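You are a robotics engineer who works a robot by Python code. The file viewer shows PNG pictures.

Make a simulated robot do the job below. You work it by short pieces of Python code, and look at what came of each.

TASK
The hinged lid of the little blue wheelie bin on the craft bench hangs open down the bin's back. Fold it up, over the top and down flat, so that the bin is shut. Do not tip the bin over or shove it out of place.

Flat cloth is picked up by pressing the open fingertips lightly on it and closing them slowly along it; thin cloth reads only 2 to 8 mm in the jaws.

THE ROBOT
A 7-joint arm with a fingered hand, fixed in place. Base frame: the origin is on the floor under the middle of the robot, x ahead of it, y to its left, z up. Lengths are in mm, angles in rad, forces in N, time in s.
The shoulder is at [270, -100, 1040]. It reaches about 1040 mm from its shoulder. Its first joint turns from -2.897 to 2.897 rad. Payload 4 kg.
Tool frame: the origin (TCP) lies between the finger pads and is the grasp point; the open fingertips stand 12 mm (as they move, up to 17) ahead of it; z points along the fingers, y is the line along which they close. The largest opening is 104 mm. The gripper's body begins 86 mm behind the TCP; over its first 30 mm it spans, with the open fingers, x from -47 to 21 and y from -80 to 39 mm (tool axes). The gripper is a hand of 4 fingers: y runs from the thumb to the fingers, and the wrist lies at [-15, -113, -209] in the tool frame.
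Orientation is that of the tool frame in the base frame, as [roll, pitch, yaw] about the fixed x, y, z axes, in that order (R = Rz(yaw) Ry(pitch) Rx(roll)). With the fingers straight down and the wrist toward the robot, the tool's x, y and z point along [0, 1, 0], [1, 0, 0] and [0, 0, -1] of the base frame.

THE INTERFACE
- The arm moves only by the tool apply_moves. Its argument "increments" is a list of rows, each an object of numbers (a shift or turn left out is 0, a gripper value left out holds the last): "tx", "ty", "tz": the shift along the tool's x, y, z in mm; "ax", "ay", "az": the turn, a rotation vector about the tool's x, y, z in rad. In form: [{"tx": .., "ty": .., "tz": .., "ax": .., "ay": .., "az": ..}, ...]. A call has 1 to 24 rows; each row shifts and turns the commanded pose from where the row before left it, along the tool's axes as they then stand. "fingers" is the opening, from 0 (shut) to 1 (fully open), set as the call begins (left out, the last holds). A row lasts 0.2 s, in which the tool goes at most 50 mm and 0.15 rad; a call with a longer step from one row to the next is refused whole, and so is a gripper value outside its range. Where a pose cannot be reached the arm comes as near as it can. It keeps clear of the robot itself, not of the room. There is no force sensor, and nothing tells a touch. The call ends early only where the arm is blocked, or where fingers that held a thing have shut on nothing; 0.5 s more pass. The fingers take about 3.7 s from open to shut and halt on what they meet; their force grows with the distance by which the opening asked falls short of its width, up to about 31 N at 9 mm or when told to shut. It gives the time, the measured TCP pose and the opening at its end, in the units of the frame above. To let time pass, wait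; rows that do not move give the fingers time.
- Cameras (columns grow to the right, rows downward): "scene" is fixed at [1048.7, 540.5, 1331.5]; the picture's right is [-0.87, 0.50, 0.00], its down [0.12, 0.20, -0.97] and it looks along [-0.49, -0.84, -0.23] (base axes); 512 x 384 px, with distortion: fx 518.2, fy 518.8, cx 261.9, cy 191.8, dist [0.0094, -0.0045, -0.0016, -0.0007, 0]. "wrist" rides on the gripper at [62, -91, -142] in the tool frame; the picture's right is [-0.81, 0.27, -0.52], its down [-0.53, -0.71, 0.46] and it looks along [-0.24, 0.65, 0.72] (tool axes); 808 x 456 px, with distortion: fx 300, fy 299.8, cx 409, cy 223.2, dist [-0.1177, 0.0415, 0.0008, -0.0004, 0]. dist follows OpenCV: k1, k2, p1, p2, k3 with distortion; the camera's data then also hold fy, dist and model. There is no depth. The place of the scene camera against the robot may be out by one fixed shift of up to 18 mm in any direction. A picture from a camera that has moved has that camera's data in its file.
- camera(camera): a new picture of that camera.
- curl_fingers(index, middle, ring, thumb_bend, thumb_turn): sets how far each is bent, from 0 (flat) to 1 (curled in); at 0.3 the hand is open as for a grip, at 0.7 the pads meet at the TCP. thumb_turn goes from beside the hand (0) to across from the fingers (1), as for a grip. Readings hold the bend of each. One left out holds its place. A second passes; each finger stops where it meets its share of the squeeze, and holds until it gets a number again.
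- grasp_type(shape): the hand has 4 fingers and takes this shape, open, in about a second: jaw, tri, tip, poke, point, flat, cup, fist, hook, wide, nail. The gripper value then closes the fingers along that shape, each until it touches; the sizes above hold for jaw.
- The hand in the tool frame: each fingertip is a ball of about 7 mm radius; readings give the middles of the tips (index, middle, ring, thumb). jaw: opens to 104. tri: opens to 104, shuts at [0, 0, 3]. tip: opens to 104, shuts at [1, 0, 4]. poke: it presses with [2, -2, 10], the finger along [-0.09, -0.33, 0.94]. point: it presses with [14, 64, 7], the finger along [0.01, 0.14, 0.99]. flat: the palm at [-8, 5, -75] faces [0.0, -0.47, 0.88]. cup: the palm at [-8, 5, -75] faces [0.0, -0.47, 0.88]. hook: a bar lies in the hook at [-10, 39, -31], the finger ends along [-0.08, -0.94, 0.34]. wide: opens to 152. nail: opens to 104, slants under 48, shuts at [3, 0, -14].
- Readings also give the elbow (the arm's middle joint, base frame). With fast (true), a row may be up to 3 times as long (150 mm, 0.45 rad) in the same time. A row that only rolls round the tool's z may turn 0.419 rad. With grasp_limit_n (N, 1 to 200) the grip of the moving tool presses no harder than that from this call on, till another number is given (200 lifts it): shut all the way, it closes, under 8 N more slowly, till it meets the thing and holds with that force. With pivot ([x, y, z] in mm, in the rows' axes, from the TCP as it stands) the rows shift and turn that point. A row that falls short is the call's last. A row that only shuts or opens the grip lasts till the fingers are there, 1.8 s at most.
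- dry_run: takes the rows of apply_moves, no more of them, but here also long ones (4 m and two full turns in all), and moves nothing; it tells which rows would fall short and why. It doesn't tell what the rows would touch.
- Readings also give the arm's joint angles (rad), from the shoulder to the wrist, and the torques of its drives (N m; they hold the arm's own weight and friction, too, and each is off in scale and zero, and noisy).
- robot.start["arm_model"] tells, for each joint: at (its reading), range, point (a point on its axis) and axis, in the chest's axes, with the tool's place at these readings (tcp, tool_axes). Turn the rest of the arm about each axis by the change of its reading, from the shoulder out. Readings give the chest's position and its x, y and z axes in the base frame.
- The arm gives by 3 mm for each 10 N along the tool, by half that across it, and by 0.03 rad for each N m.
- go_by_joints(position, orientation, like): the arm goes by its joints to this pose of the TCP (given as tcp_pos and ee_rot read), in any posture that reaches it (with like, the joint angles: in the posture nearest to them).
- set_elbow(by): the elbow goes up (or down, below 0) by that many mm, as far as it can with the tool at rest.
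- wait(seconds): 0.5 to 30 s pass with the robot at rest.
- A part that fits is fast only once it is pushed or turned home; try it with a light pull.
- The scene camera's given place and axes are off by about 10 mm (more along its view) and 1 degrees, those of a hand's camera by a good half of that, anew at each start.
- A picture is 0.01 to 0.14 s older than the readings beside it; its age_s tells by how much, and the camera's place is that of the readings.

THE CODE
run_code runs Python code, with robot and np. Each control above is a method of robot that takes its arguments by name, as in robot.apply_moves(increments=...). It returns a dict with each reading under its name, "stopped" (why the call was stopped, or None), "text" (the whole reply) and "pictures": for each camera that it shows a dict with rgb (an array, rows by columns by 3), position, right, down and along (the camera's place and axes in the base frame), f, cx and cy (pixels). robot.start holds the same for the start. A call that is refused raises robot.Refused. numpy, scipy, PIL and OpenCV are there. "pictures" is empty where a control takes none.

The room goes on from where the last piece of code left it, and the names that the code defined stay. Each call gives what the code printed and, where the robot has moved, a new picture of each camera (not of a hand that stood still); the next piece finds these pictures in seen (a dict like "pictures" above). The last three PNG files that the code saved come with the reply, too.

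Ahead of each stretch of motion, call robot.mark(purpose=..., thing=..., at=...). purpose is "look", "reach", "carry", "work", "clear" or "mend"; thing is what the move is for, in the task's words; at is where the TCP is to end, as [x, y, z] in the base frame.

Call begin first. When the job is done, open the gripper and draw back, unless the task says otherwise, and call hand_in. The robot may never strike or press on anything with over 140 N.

Request:
begin()

```text
The code runs in /workdir/runs/start0.
clock: 0.0
tcp_pos: [527.6, 85.2, 1225.7]
ee_rot: [-3.141, 0.0, 1.571]
opening: 103.9
shape: jaw
bend: [0.3, 0.3, 0.3, 0.3, 0.97]
fingertips: [[5.3, 57.6, 3.0], [-10.9, 59.1, 4.9], [-27.3, 58.3, -0.4], [0.0, -58.7, 1.5]]
joint angles: [-0.075, -0.564, 0.438, 2.145, -0.094, 0.942, 0.552]
joint torques: [0.17, 4.28, -2.71, -13.3, -0.12, -1.17, 0.04]
elbow: [71.0, -97.4, 1421.1]
chest position: [271.4, -1.1, 1038.9]
chest axes: [[1.0, -0.0002, -0.0012], [0.0002, 1.0, 0.0005], [0.0012, -0.0005, 1.0]]
at 0 s; pictures: scene, wrist
```

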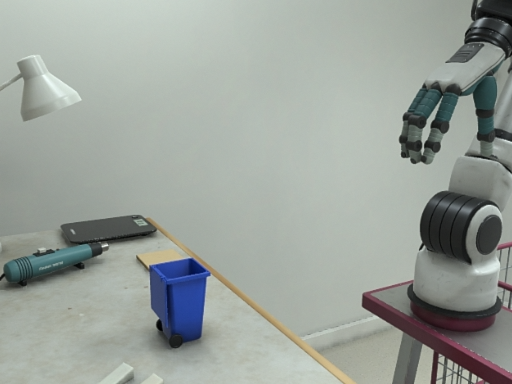

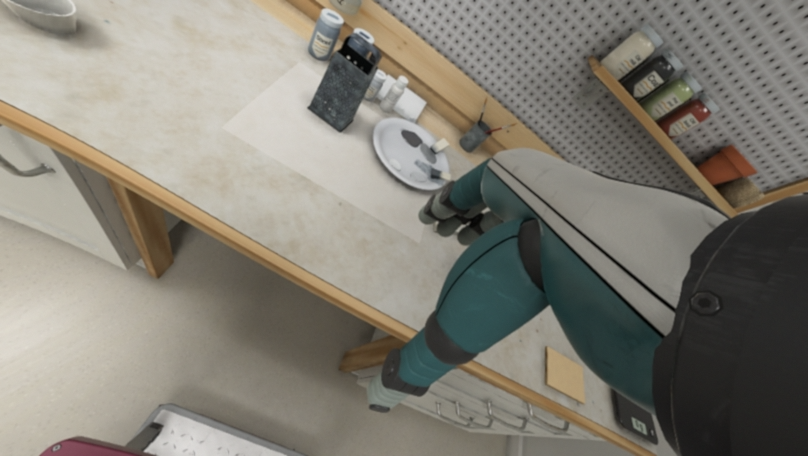

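```python
import numpy as np, cv2
from PIL import Image
s=robot.start
print(s.keys())
for k,p in s['pictures'].items():
    print(k,{a:b for a,b in p.items() if a!='rgb'})
print(s['arm_model'])
im=s['pictures']['scene']['rgb']
Image.fromarray(im[240:360,120:240]).resize((960,960),Image.BICUBIC).save('a.png')
Image.fromarray(s['pictures']['wrist']['rgb']).resize((1616,912),Image.BICUBIC).save('b.png')
Image.fromarray(im).resize((1536,1152),Image.BICUBIC).save('c.png')
```

```text
dict_keys(['stopped', 'text', 'clock', 'tcp_pos', 'ee_rot', 'opening', 'shape', 'bend', 'fingertips', 'joint angles', 'joint torques', 'elbow', 'chest position', 'chest axes', 'pictures', 'arm_model'])
scene {'position': array([1048.7,  540.5, 1331.5]), 'right': array([-0.8654,  0.5011,  0.    ]), 'down': array([ 0.1176,  0.2031, -0.9721]), 'along': array([-0.4871, -0.8412, -0.2347]), 'f': 518.2, 'cx': 261.9, 'cy': 191.8, 'fy': 518.8, 'dist': array([ 0.0094, -0.0045, -0.0016, -0.0007,  0.    ]), 'model': 'radial', 'age_s': 0.046}
wrist {'position': array([ 436.5,  146.8, 1368.2]), 'right': array([ 0.2759, -0.8102,  0.5172]), 'down': array([-0.7146, -0.5328, -0.4534]), 'along': array([ 0.6429, -0.2444, -0.7259]), 'f': 300.0, 'cx': 409.0, 'cy': 223.2, 'fy': 299.8, 'dist': array([-0.1177,  0.0415,  0.0008, -0.0004,  0.    ]), 'model': 'radial', 'age_s': 0.044}
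{'at': [-0.07487, -0.56322, 0.4372, 2.14588, -0.09338, 0.94318, 0.5517], 'range': [[-2.86234, 2.86234], [-1.46608, 2.05949], [-2.56563, 2.56563], [0.03491, 2.56563], [-2.86234, 2.86234], [-2.00713, 2.00713], [-3.00197, 3.00197]], 'point': [[-1.0, -99.5, -142.9], [-1.2, -99.5, 1.1], [-69.1, -104.5, 108.5], [-198.0, -97.0, 378.7], [-91.3, -36.8, 411.3], [139.9, 71.6, 397.6], [182.1, 71.6, 341.8]], 'axis': [[0.0012, -0.0005, -1.0], [-0.0748, 0.9972, -0.0006], [-0.5333, -0.0395, 0.845], [-0.4245, 0.8765, -0.227], [0.904, 0.4241, -0.0532], [-0.4181, 0.8514, -0.3167], [0.6029, -0.0007, -0.7978]], 'slides': [False, False, False, False, False, False, False], 'tcp': [253.7, 86.4, 188.6], 'tool_axes': [[0.0001, 1.0, -0.0008], [1.0, -0.0001, 0.0014], [0.0014, -0.0008, -1.0]]}
at 0 s; pictures: a.png, b.png, c.png
```

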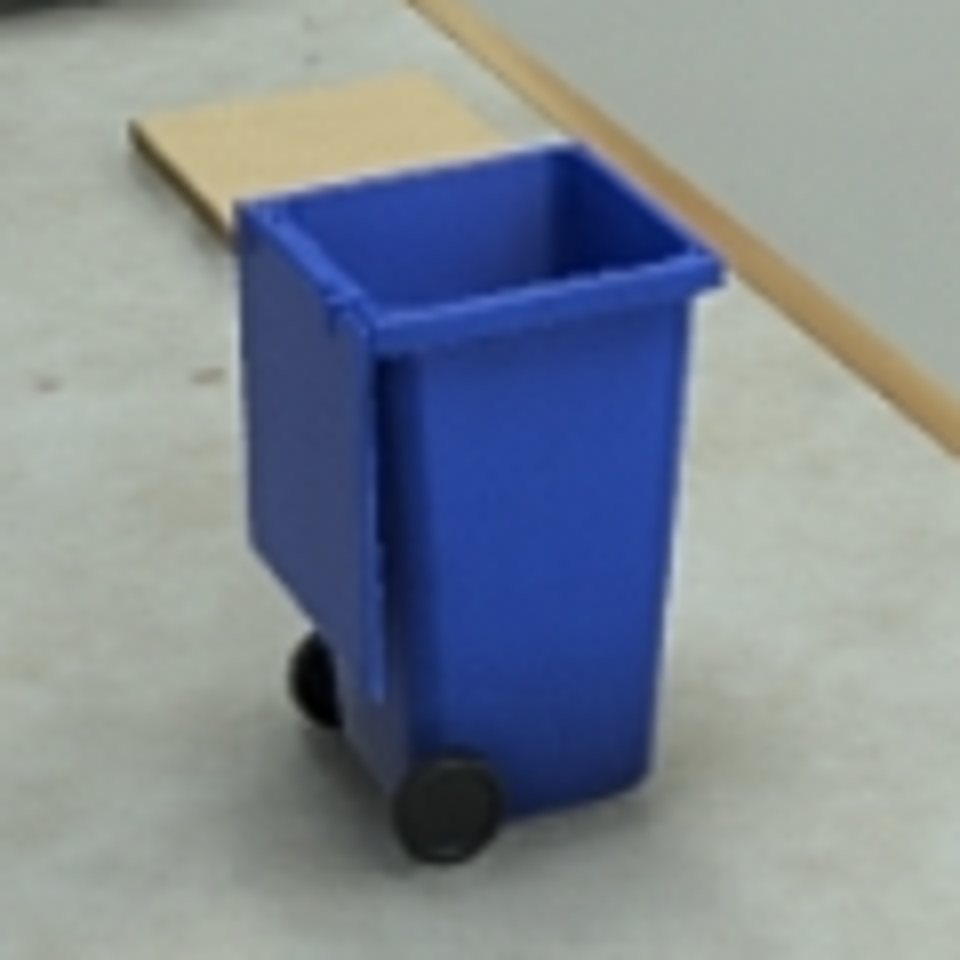

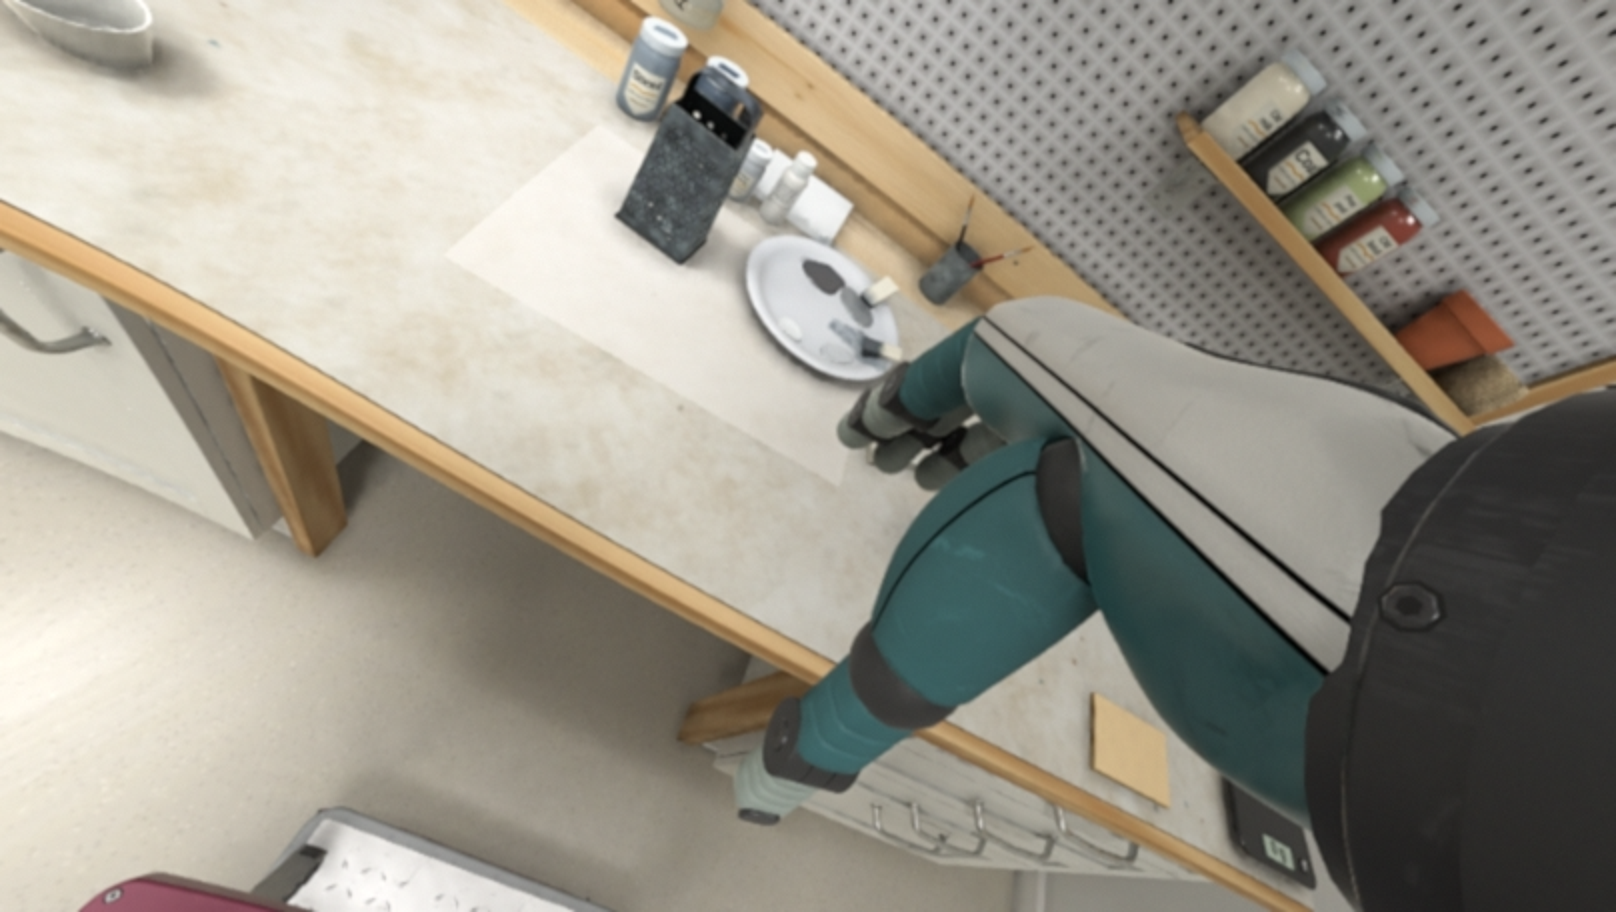

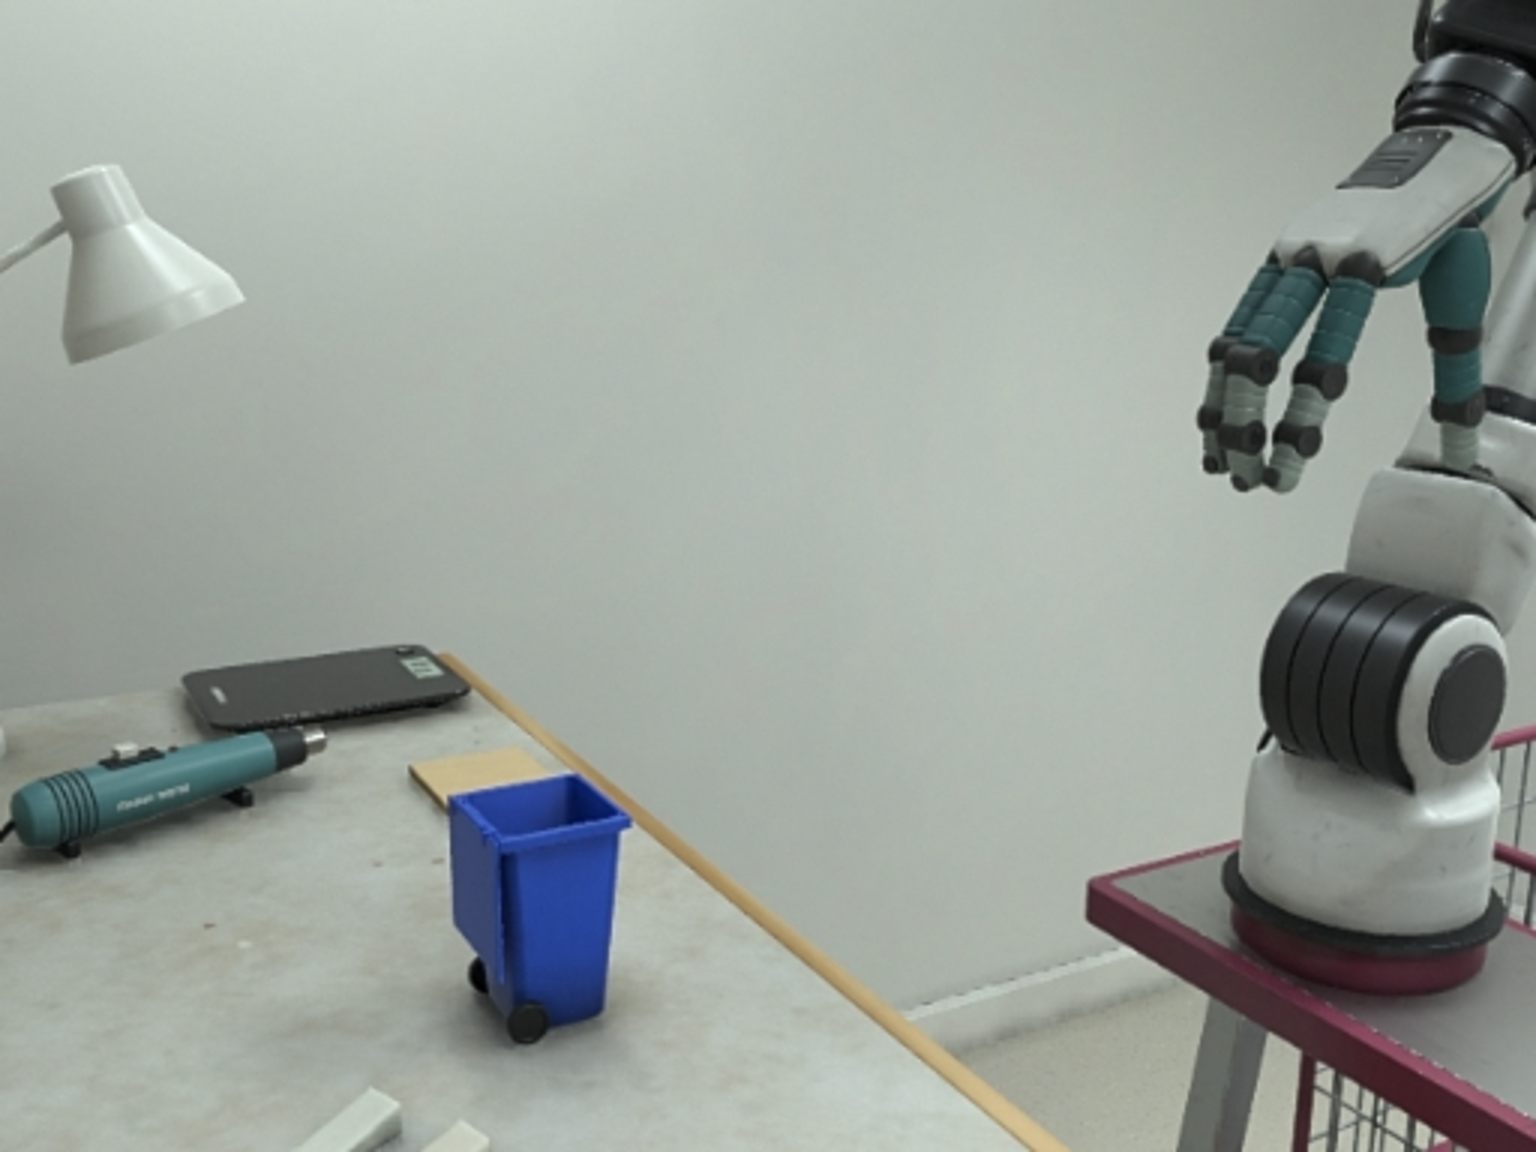

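```python
from scipy.spatial.transform import Rotation as Rot
def K(p): return np.array([[p['f'],0,p['cx']],[0,p['fy'],p['cy']],[0,0,1.]])
def Rc(p): return np.array([p['right'],p['down'],p['along']]).T
def ray(p,u,v):
    n=cv2.undistortPointsIter(np.array([[[u,v]]],float),K(p),np.array(p['dist'],float),None,None,(cv2.TERM_CRITERIA_COUNT|cv2.TERM_CRITERIA_EPS,100,1e-9))[0,0]
    d=Rc(p)@np.array([n[0],n[1],1]); return np.array(p['position'],float),d/np.linalg.norm(d)
def proj(p,X):
    X=np.atleast_2d(np.array(X,float)); c=(X-p['position'])@Rc(p)
    return cv2.projectPoints(c,np.zeros(3),np.zeros(3),K(p),np.array(p['dist'],float))[0][:,0]
def tri(rs):
    A=np.zeros((3,3));b=np.zeros(3)
    for o,d in rs:
        M=np.eye(3)-np.outer(d,d);A+=M;b+=M@o
    X=np.linalg.solve(A,b)
    return X,[np.linalg.norm(np.cross(X-o,d)) for o,d in rs]
def onz(p,u,v,z):
    o,d=ray(p,u,v); return o+d*(z-o[2])/d[2]
np.set_printoptions(precision=2,suppress=True)
S0=s['pictures']['scene'];W0=s['pictures']['wrist']
try:
    ray(S0,1,1)
except Exception as e:
    print(e)
    def ray(p,u,v):
        x0=(u-p['cx'])/p['f'];y0=(v-p['cy'])/p['fy'];k1,k2,p1,p2,k3=p['dist']
        x,y=x0,y0
        for i in range(100):
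            r2=x*x+y*y;c=1+k1*r2+k2*r2**2+k3*r2**3
            x,y=(x0-2*p1*x*y-p2*(r2+2*x*x))/c,(y0-p1*(r2+2*y*y)-2*p2*x*y)/c
        d=Rc(p)@np.array([x,y,1]); return np.array(p['position'],float),d/np.linalg.norm(d)
A=lambda x,y:(120+x/8-.5,240+y/8-.5)
B=lambda x,y:(x/2-.5,y/2-.5)
C=lambda x,y:(x/3-.5,y/3-.5)
for a,b in [(A(132,122),B(1166,736)),(A(418,72),B(1170,806)),(C(421,666),B(1278,852))]:
    print(tri([ray(S0,*a),ray(W0,*b)]))
for z in (860,880,900):
    print(z)
    for a in [C(445,655),C(1060,1145)]: print(' S edge',onz(S0,*a,z))
    for b in [B(0,200),B(830,662),B(1280,893)]: print(' W edge',onz(W0,*b,z))
    for a in [A(445,862),A(650,785)]: print(' bin',onz(S0,*a,z))
R0=Rot.from_euler('xyz',s['ee_rot']).as_matrix()
tips=np.array(s['fingertips'])@R0.T+s['tcp_pos']
print(tips,(proj(S0,tips)+.5)*3,(proj(W0,tips)+.5)*2)
```

```text
(array([ 744.29, -551.18,  924.3 ]), [np.float64(3.15340851465267), np.float64(3.1534085146527744)])
(array([ 662.49, -545.19,  926.62]), [np.float64(3.64046385154683), np.float64(3.6404638515467442)])
(array([ 673.68, -745.98,  938.92]), [np.float64(1.7159788522045272), np.float64(1.7159788522042208)])
860
 S edge [  565.03 -1024.71   860.  ]
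 S edge [572.14  -2.35 860.  ]
 W edge [659.42 608.44 860.  ]
 W edge [ 660.74 -114.51  860.  ]
 W edge [ 664.76 -897.46  860.  ]
 bin [ 773.49 -234.04  860.  ]
 bin [ 722.05 -242.01  860.  ]
880
 S edge [ 585.55 -958.32  880.  ]
 S edge [592.36  20.68 880.  ]
 W edge [650.65 590.27 880.  ]
 W edge [ 651.92 -104.22  880.  ]
 W edge [ 655.78 -856.37  880.  ]
 bin [ 785.17 -201.18  880.  ]
 bin [ 735.91 -208.82  880.  ]
900
 S edge [ 606.06 -891.93  900.  ]
 S edge [612.57  43.7  900.  ]
 W edge [641.87 572.11 900.  ]
 W edge [643.09 -93.94 900.  ]
 W edge [ 646.79 -815.27  900.  ]
 bin [ 796.84 -168.33  900.  ]
 bin [ 749.76 -175.63  900.  ]
[[ 585.2    90.51 1222.67]
 [ 586.7    74.31 1220.76]
 [ 585.91   57.91 1226.07]
 [ 468.9    85.19 1224.23]] [[1220.84  477.54]
 [1189.05  476.57]
 [1163.28  458.21]
 [1403.61  449.27]] [[850.68 418.74]
 [883.74 442.36]
 [926.45 461.03]
 [754.28 757.91]]
at 0 s; pictures: none, as the robot has not moved
```

```python
def avg(cam,n=6):
    ps=[robot.camera(camera=cam)['pictures'][cam] for i in range(n)]
    p=dict(ps[-1]); p['rgb']=np.mean([q['rgb'].astype(float) for q in ps],0).round().astype(np.uint8); return p
def crop(p,x0,y0,w,h,k,name,pts=None,lines=None,gam=1.0):
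    im=p['rgb'][y0:y0+h,x0:x0+w]
    im=(255*(im/255.)**gam).astype(np.uint8)
    im=cv2.resize(im,None,fx=k,fy=k,interpolation=cv2.INTER_CUBIC)
    T=lambda q:(int(round((q[0]-x0+.5)*k)),int(round((q[1]-y0+.5)*k)))
    if pts is not None:
        for q in pts: cv2.circle(im,T(q),3,(255,0,0),-1)
    if lines is not None:
        for a,b in lines: cv2.line(im,T(a),T(b),(255,255,0),1,cv2.LINE_AA)
    Image.fromarray(im).save(name)
S0=avg('scene');W0=avg('wrist')
crop(S0,390,80,120,100,8,'a.png',gam=.7)
crop(S0,140,250,80,104,11,'b.png',gam=.7)
crop(W0,520,320,160,130,6,'c.png')
```

```text
at 0 s; pictures: a.png, b.png, c.png
```

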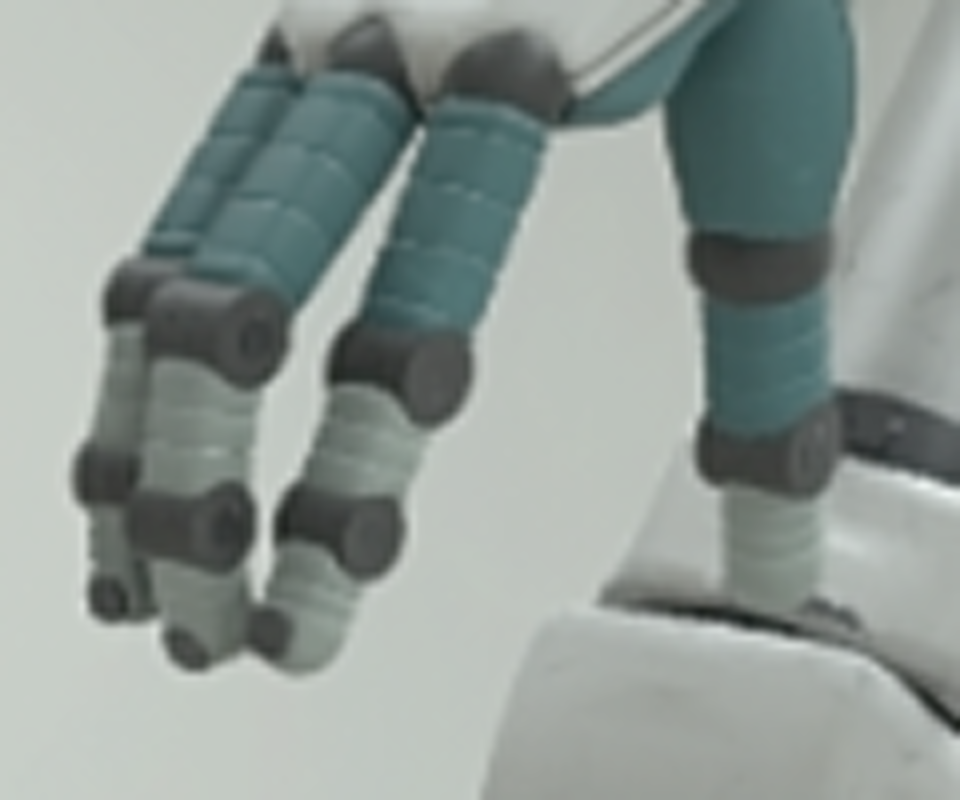

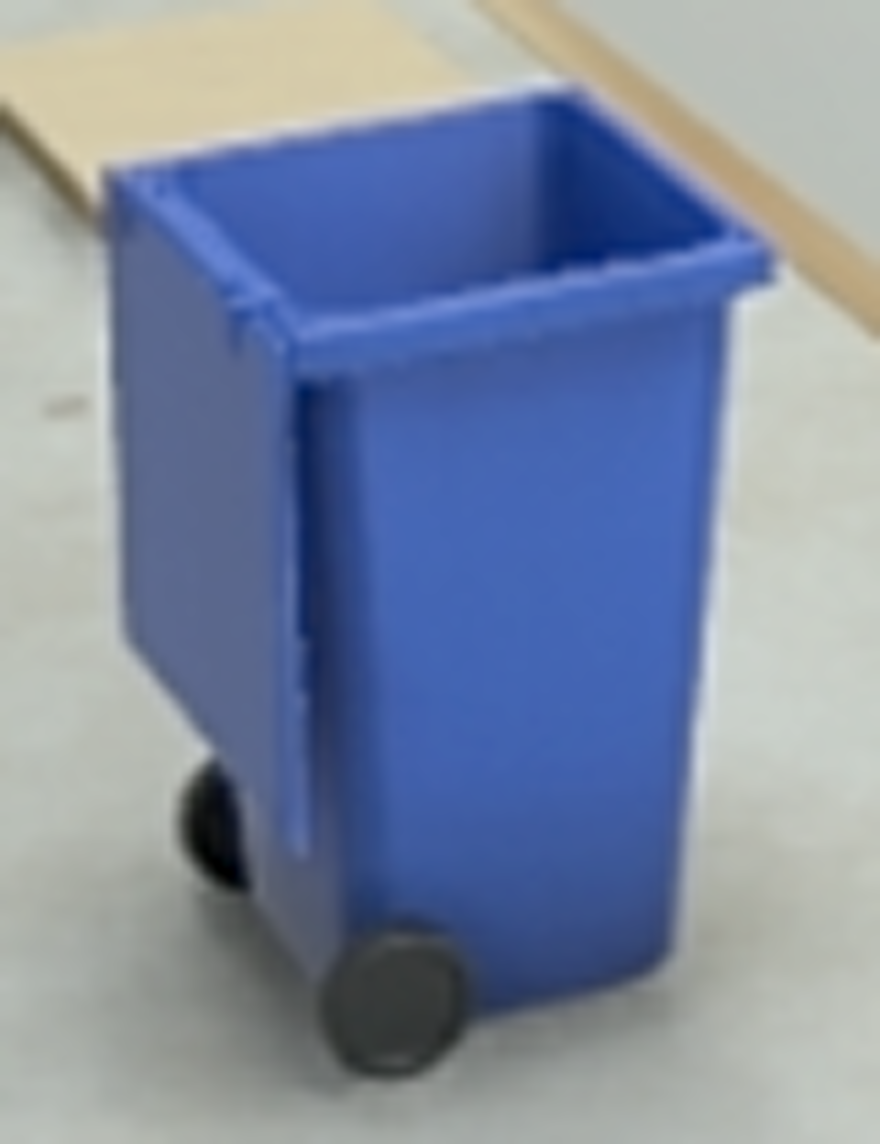

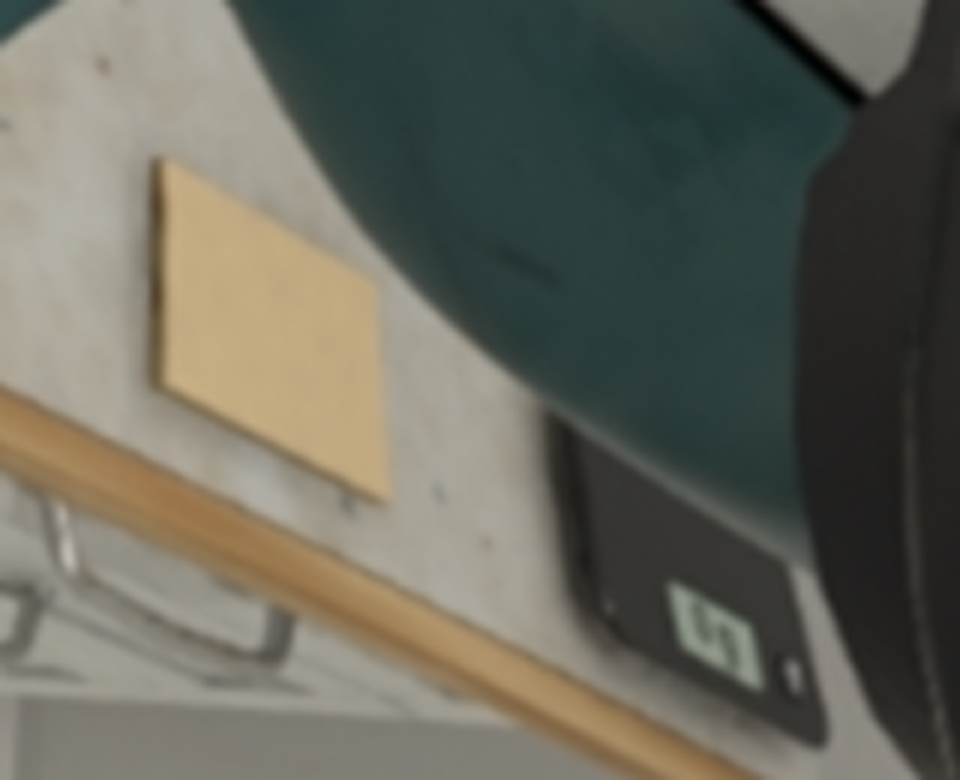

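```python
from scipy.optimize import least_squares
def U(x0,y0,k): return lambda x,y:np.array([x0+x/k-.5,y0+y/k-.5])
def corrS(p,v):
    q=dict(p);R=Rot.from_rotvec(v[3:6]).as_matrix()
    q['position']=p['position']+v[:3]
    for a in('right','down','along'): q[a]=R@p[a]
    return q
a_=U(390,80,8);b_=U(140,250,11);c_=U(520,320,6)
tipobs=np.array([a_(300,630),a_(205,625),a_(125,585),a_(770,580)])
pairs=[(A(132,122),c_(378,285)),(A(418,72),c_(388,502)),(C(421,666),c_(716,636)),(b_(68,405),c_(103,66))]
def res(v):
    S=corrS(S0,v);r=list(v[:3]/10)+list(v[3:6]/.012)
    r+=list((proj(S,tips)-tipobs).ravel()/1.2)
    r+=list((proj(S,[270.4,-100.6,896])[0]-C(1359,940))/3)
    zt=v[6]
    for i,(a,b) in enumerate(pairs):
        X=v[7+3*i:10+3*i]
        r+=list((proj(S,X)[0]-a)/.7)+list((proj(W0,X)[0]-b)/2.5)
    r+=[(v[9]-zt-4)/1.5,(v[12]-zt-4)/1.5,(v[18]-zt)/.5]
    return np.array(r)
v0=np.r_[np.zeros(6),920,np.concatenate([tri([ray(S0,*a),ray(W0,*b)])[0] for a,b in pairs])]
o=least_squares(res,v0);print(o.x,o.fun)
vS=o.x[:6];zt=o.x[6];S=corrS(S0,vS)
wheel=onz(S,*b_(392,1078),zt);print('wheel',wheel)
for H in(105,110,115,120):
    P=[onz(S,*b_(*q),zt+H) for q in[(108,170),(575,88),(775,245),(290,338)]]
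    print(H,np.array(P))
for q in [C(445,655),C(1060,1145),C(70,855),C(240,805),C(400,1130),C(485,1150)]: print(onz(S,*q,zt))
for q in [B(0,200),B(830,662),B(1280,893),B(445,255),B(838,487),B(683,265),B(850,380),B(930,303),B(510,0),B(620,90)]: print('W',onz(W0,*q,zt))
```

```text
[   5.13  -17.67  -14.53   -0.      0.03    0.01  912.74  752.15 -567.41
  916.82  667.75 -569.96  917.19  682.2  -772.1   931.48  782.19 -397.84
  912.68] [ 0.51 -1.77 -1.45 -0.05  2.09  0.97 -1.07  0.6  -0.51  0.81  0.33 -0.25
  1.14 -0.29 -0.11 -3.68 -0.04  0.03 -0.11  0.17 -0.06  0.48  0.53  0.37
  0.05  0.12  0.39 -0.19  0.09 -0.34 -0.19 -0.71  0.05  0.3  -0.12]
wheel [ 812.01 -154.18  912.74]
105 [[ 822.85 -237.11 1017.74]
 [ 750.08 -239.51 1017.74]
 [ 748.83 -168.17 1017.74]
 [ 820.21 -166.29 1017.74]]
110 [[ 826.71 -224.42 1022.74]
 [ 755.15 -226.77 1022.74]
 [ 753.93 -156.62 1022.74]
 [ 824.11 -154.78 1022.74]]
115 [[ 830.57 -211.72 1027.74]
 [ 760.23 -214.03 1027.74]
 [ 759.02 -145.08 1027.74]
 [ 828.02 -143.26 1027.74]]
120 [[ 834.43 -199.02 1032.74]
 [ 765.31 -201.29 1032.74]
 [ 764.12 -133.53 1032.74]
 [ 831.92 -131.75 1032.74]]
[ 633.19 -862.41  912.74]
[629.59  39.73 912.74]
[ 988.16 -508.99  912.74]
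[ 876.25 -551.28  912.74]
[ 888.91 -108.91  912.74]
[860.1  -76.27 912.74]
W [636.29 560.53 912.74]
W [637.47 -87.39 912.74]
W [ 641.07 -789.09  912.74]
W [787.9  380.83 912.74]
W [808.78 -41.23 912.74]
W [953.84 216.14 912.74]
W [954.96 -12.27 912.74]
W [1199.34  -86.98  912.74]
W [1186.93  595.08  912.74]
W [1165.88  420.17  912.74]
at 0 s; pictures: none, as the robot has not moved
```

```python
from scipy.spatial.transform import Slerp
cmd=[np.array(s['tcp_pos'],float),R0.copy()]
def ori(yaw,tilt):
    a,t=np.radians(yaw),np.radians(tilt)
    y=np.array([np.cos(a),np.sin(a),0]);z=np.array([-np.sin(a)*np.cos(t),np.cos(a)*np.cos(t),-np.sin(t)])
    return np.array([np.cross(y,z),y,z]).T
TIP=np.array([14,63,0.])
def pose(tip,R): return [np.array(tip,float)-R@TIP,R]
def rows(poses,c=None):
    p,R=cmd if c is None else c;out=[]
    for q,Q in poses:
        t=R.T@(q-p);a=Rot.from_matrix(R.T@Q).as_rotvec()
        out.append(dict(zip(('tx','ty','tz','ax','ay','az'),map(float,np.r_[t,a]))));p,R=q,Q
    return out
def stats(rs): 
    a=np.array([list(r.values()) for r in rs]);return len(rs),np.linalg.norm(a[:,:3],axis=1).max(),np.linalg.norm(a[:,3:],axis=1).max()
def tipsof(r):
    R=Rot.from_euler('xyz',r['ee_rot']).as_matrix();return np.array(r['fingertips'])@R.T+r['tcp_pos']
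def go(poses):
    r=robot.apply_moves(increments=rows(poses));cmd[0],cmd[1]=poses[-1][0].copy(),poses[-1][1].copy()
    print(r['text']);print('tips',tipsof(r),'cmd',cmd[0]);return r
def bez(P,t):
    P=[np.array(p,float) for p in P]
    while len(P)>1:P=[(1-t)*a+t*b for a,b in zip(P,P[1:])]
    return P[0]
R1=ori(12,42)
t0=cmd[0]+cmd[1]@TIP
sl=Slerp([0,1],Rot.from_matrix([cmd[1],R1]))
N=18;path1=[]
for i in range(1,N+1):
    u=i/N;t=.5*u+.5*(3*u*u-2*u**3)
    path1.append(pose(bez([t0,[760,-200,1210],[815,-285,1060]],t),sl(t).as_matrix()))
print(stats(rows(path1)))
print(robot.dry_run(increments=rows(path1+[pose([816,-224,958],R1),pose([880,-212,1015],ori(15,25)),pose([835,-212,1078],ori(18,20)),pose([775,-212,1034],ori(18,25))]))['text'])
for p,R in path1[5::3]: print(p+R@TIP,p+R@np.array([-15,-113,-209]))
```

```text
(18, np.float64(36.641025529193335), np.float64(0.05970839706878089))
every row is in reach
fingertips at the last pose, as now bent (base frame): [[768.0, -214.0, 1028.0], [771.0, -219.0, 1012.0], [775.0, -230.0, 998.0], [658.0, -253.0, 1022.0]]
[ 680.94  -59.29 1204.59] [ 513.85 -149.08 1403.38]
[ 731.4  -146.45 1176.42] [ 572.1  -275.34 1359.47]
[ 772.36 -215.82 1137.1 ] [ 622.02 -380.24 1297.91]
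[ 800.1  -261.43 1094.16] [ 658.21 -452.81 1231.06]
[ 815. -285. 1060.] [ 679.17 -492.5  1178.3 ]
at 0 s; pictures: scene, wrist
```

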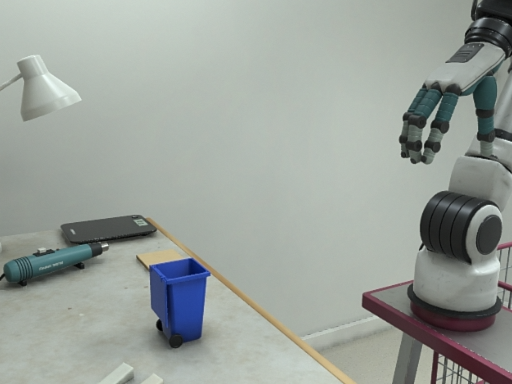

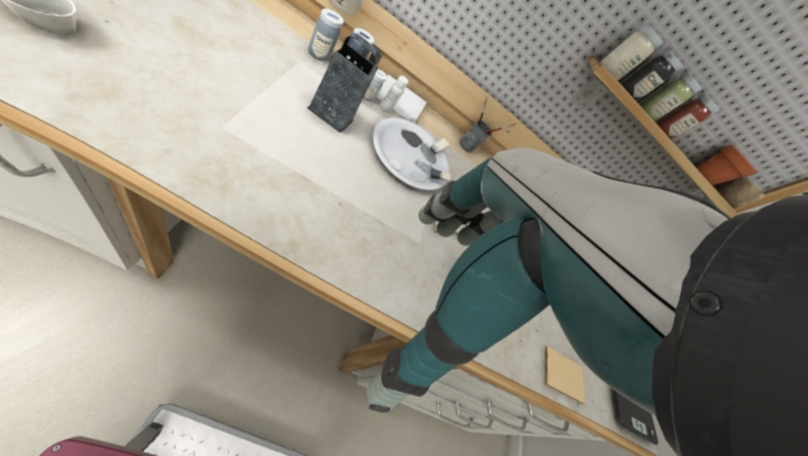

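```python
robot.mark(purpose='reach',thing='hinged lid of the blue wheelie bin',at=[float(x) for x in path1[-1][0]])
rA=robot.grasp_type(shape='point');print(rA['text'])
SA=avg('scene',4);WA=avg('wrist',4)
r1=go(path1)
S1=avg('scene');W1=avg('wrist')
crop(S1,120,160,160,200,6,'a.png',pts=proj(corrS(S1,vS),tipsof(r1)),gam=.8)
crop(W1,0,0,808,456,2,'b.png',pts=proj(W1,tipsof(r1)))
crop(SA,390,60,120,120,8,'c.png',pts=proj(corrS(SA,vS),tipsof(rA)),gam=.7)
```

```text
clock: 1.6
tcp_pos: [527.3, 85.7, 1225.4]
ee_rot: [-3.141, 0.0, 1.571]
opening: 0.0
shape: point
bend: [0.28, 0.96, 0.97, 0.98, 0.59]
fingertips: [[14.0, 64.1, -0.9], [-8.6, -7.8, -49.9], [-24.8, -11.4, -56.7], [17.8, 33.4, -27.1]]
joint angles: [-0.075, -0.564, 0.438, 2.147, -0.093, 0.944, 0.553]
joint torques: [0.25, 4.1, -2.82, -13.47, -0.13, -1.2, 0.03]
elbow: [71.0, -97.4, 1421.1]
chest position: [271.4, -1.0, 1038.9]
chest axes: [[1.0, 0.0, -0.0012], [0.0, 1.0, 0.0005], [0.0012, -0.0005, 1.0]]
clock: 6.5
tcp_pos: [752.9, -306.3, 1052.6]
ee_rot: [-3.137, -0.838, 1.777]
opening: 0.0
shape: point
bend: [0.29, 1.0, 1.0, 0.99, 0.87]
fingertips: [[14.0, 61.5, -0.4], [-8.9, -8.2, -57.3], [-24.3, -10.4, -61.5], [18.0, 30.9, -27.1]]
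joint angles: [0.155, 0.686, -0.883, 1.731, 1.342, 1.744, -1.326]
joint torques: [-0.03, -31.37, -6.18, -9.1, 0.6, 0.81, 0.02]
elbow: [549.4, -174.5, 1350.8]
joints allow a turn about the tool's z of: [2.618, -1.745]
chest position: [272.3, -2.3, 1038.9]
chest axes: [[1.0, -0.0001, -0.0018], [0.0001, 1.0, 0.0014], [0.0018, -0.0014, 1.0]]
tips [[ 811.2  -284.63 1063.08]
 [ 755.08 -355.47 1084.34]
 [ 755.69 -369.06 1075.71]
 [ 784.9  -307.78 1084.01]] cmd [ 755.32 -307.26 1049.6 ]
at 7 s; pictures: scene, wrist, a.png, b.png, c.png
```

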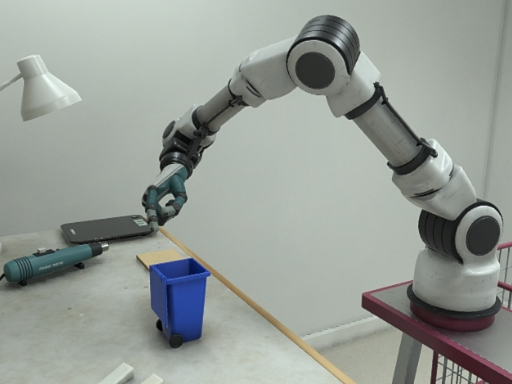

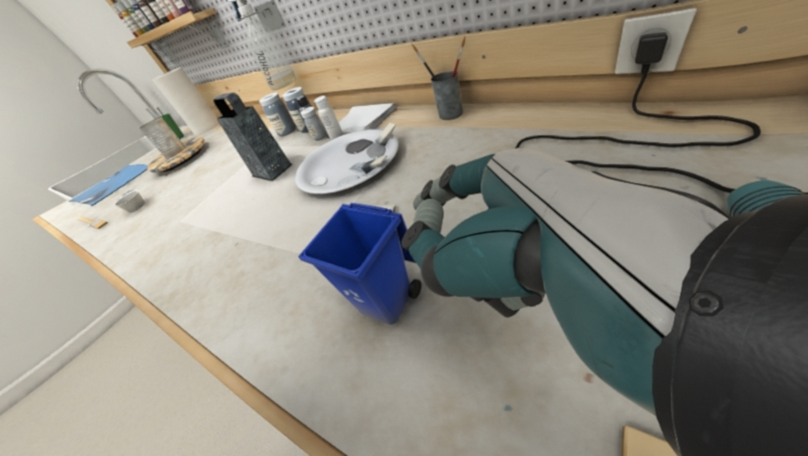

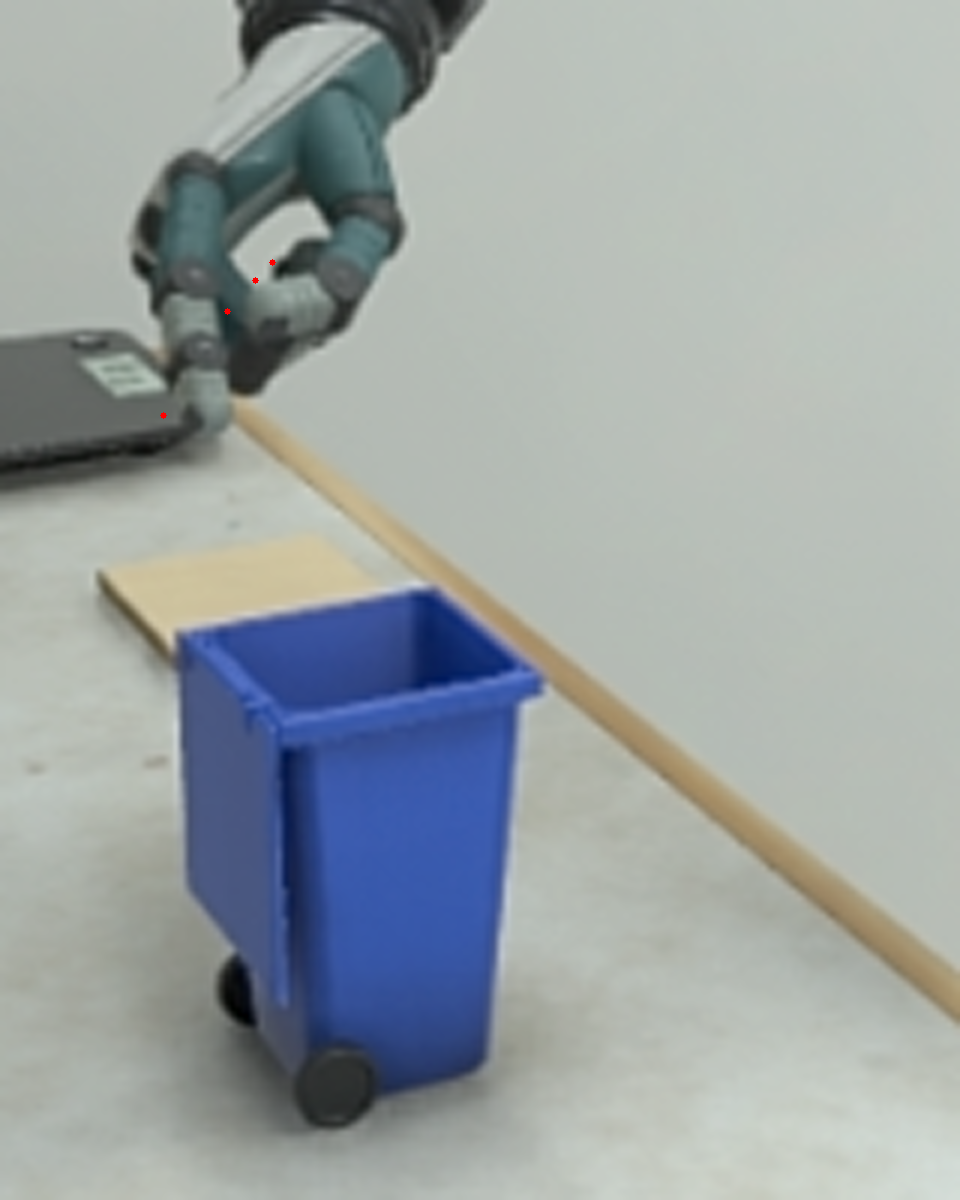

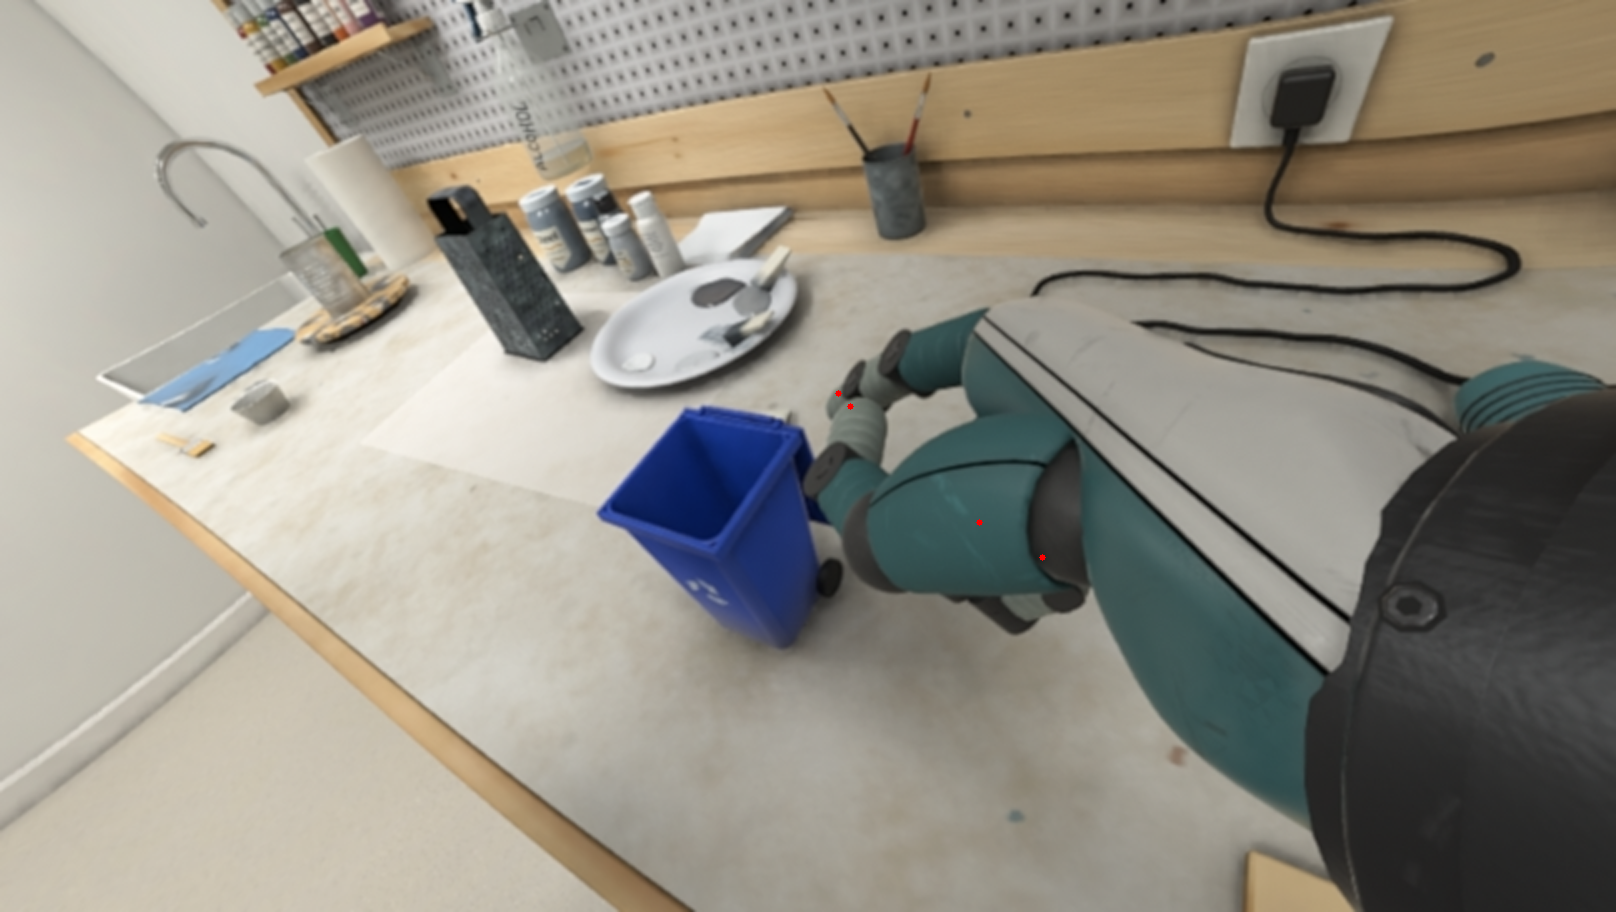

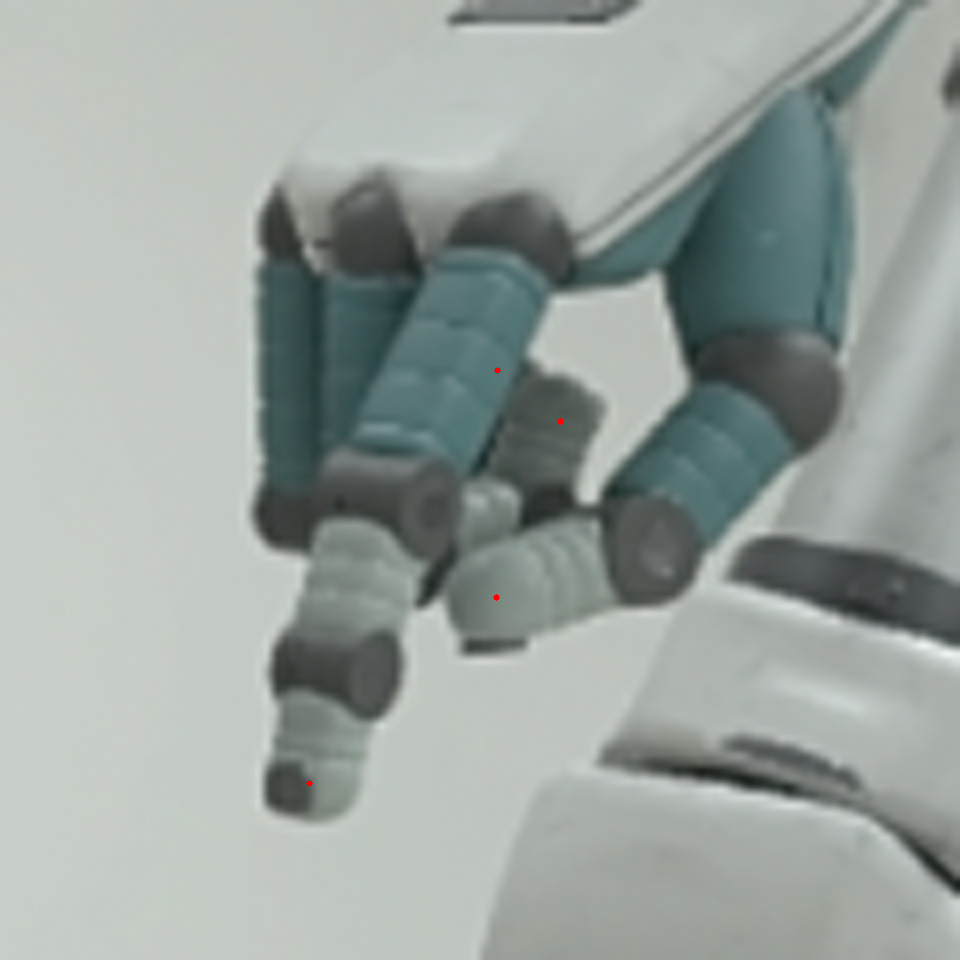

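```python
crop(W1,290,190,140,140,8,'a.png',gam=.55)
crop(S1,130,195,60,60,16,'b.png',gam=.8)
crop(S1,20,240,200,144,6,'c.png')
print({a:b for a,b in W1.items() if a!='rgb'})
```

```text
{'position': array([ 677.7, -388.5, 1192.7]), 'right': array([ 0.46, -0.85, -0.26]), 'down': array([-0.7 , -0.17, -0.7 ]), 'along': array([ 0.55,  0.5 , -0.67]), 'f': 300.0, 'cx': 409.0, 'cy': 223.2, 'fy': 299.8, 'dist': array([-0.12,  0.04,  0.  , -0.  ,  0.  ]), 'model': 'radial', 'age_s': 0.027}
at 7 s; pictures: a.png, b.png, c.png
```

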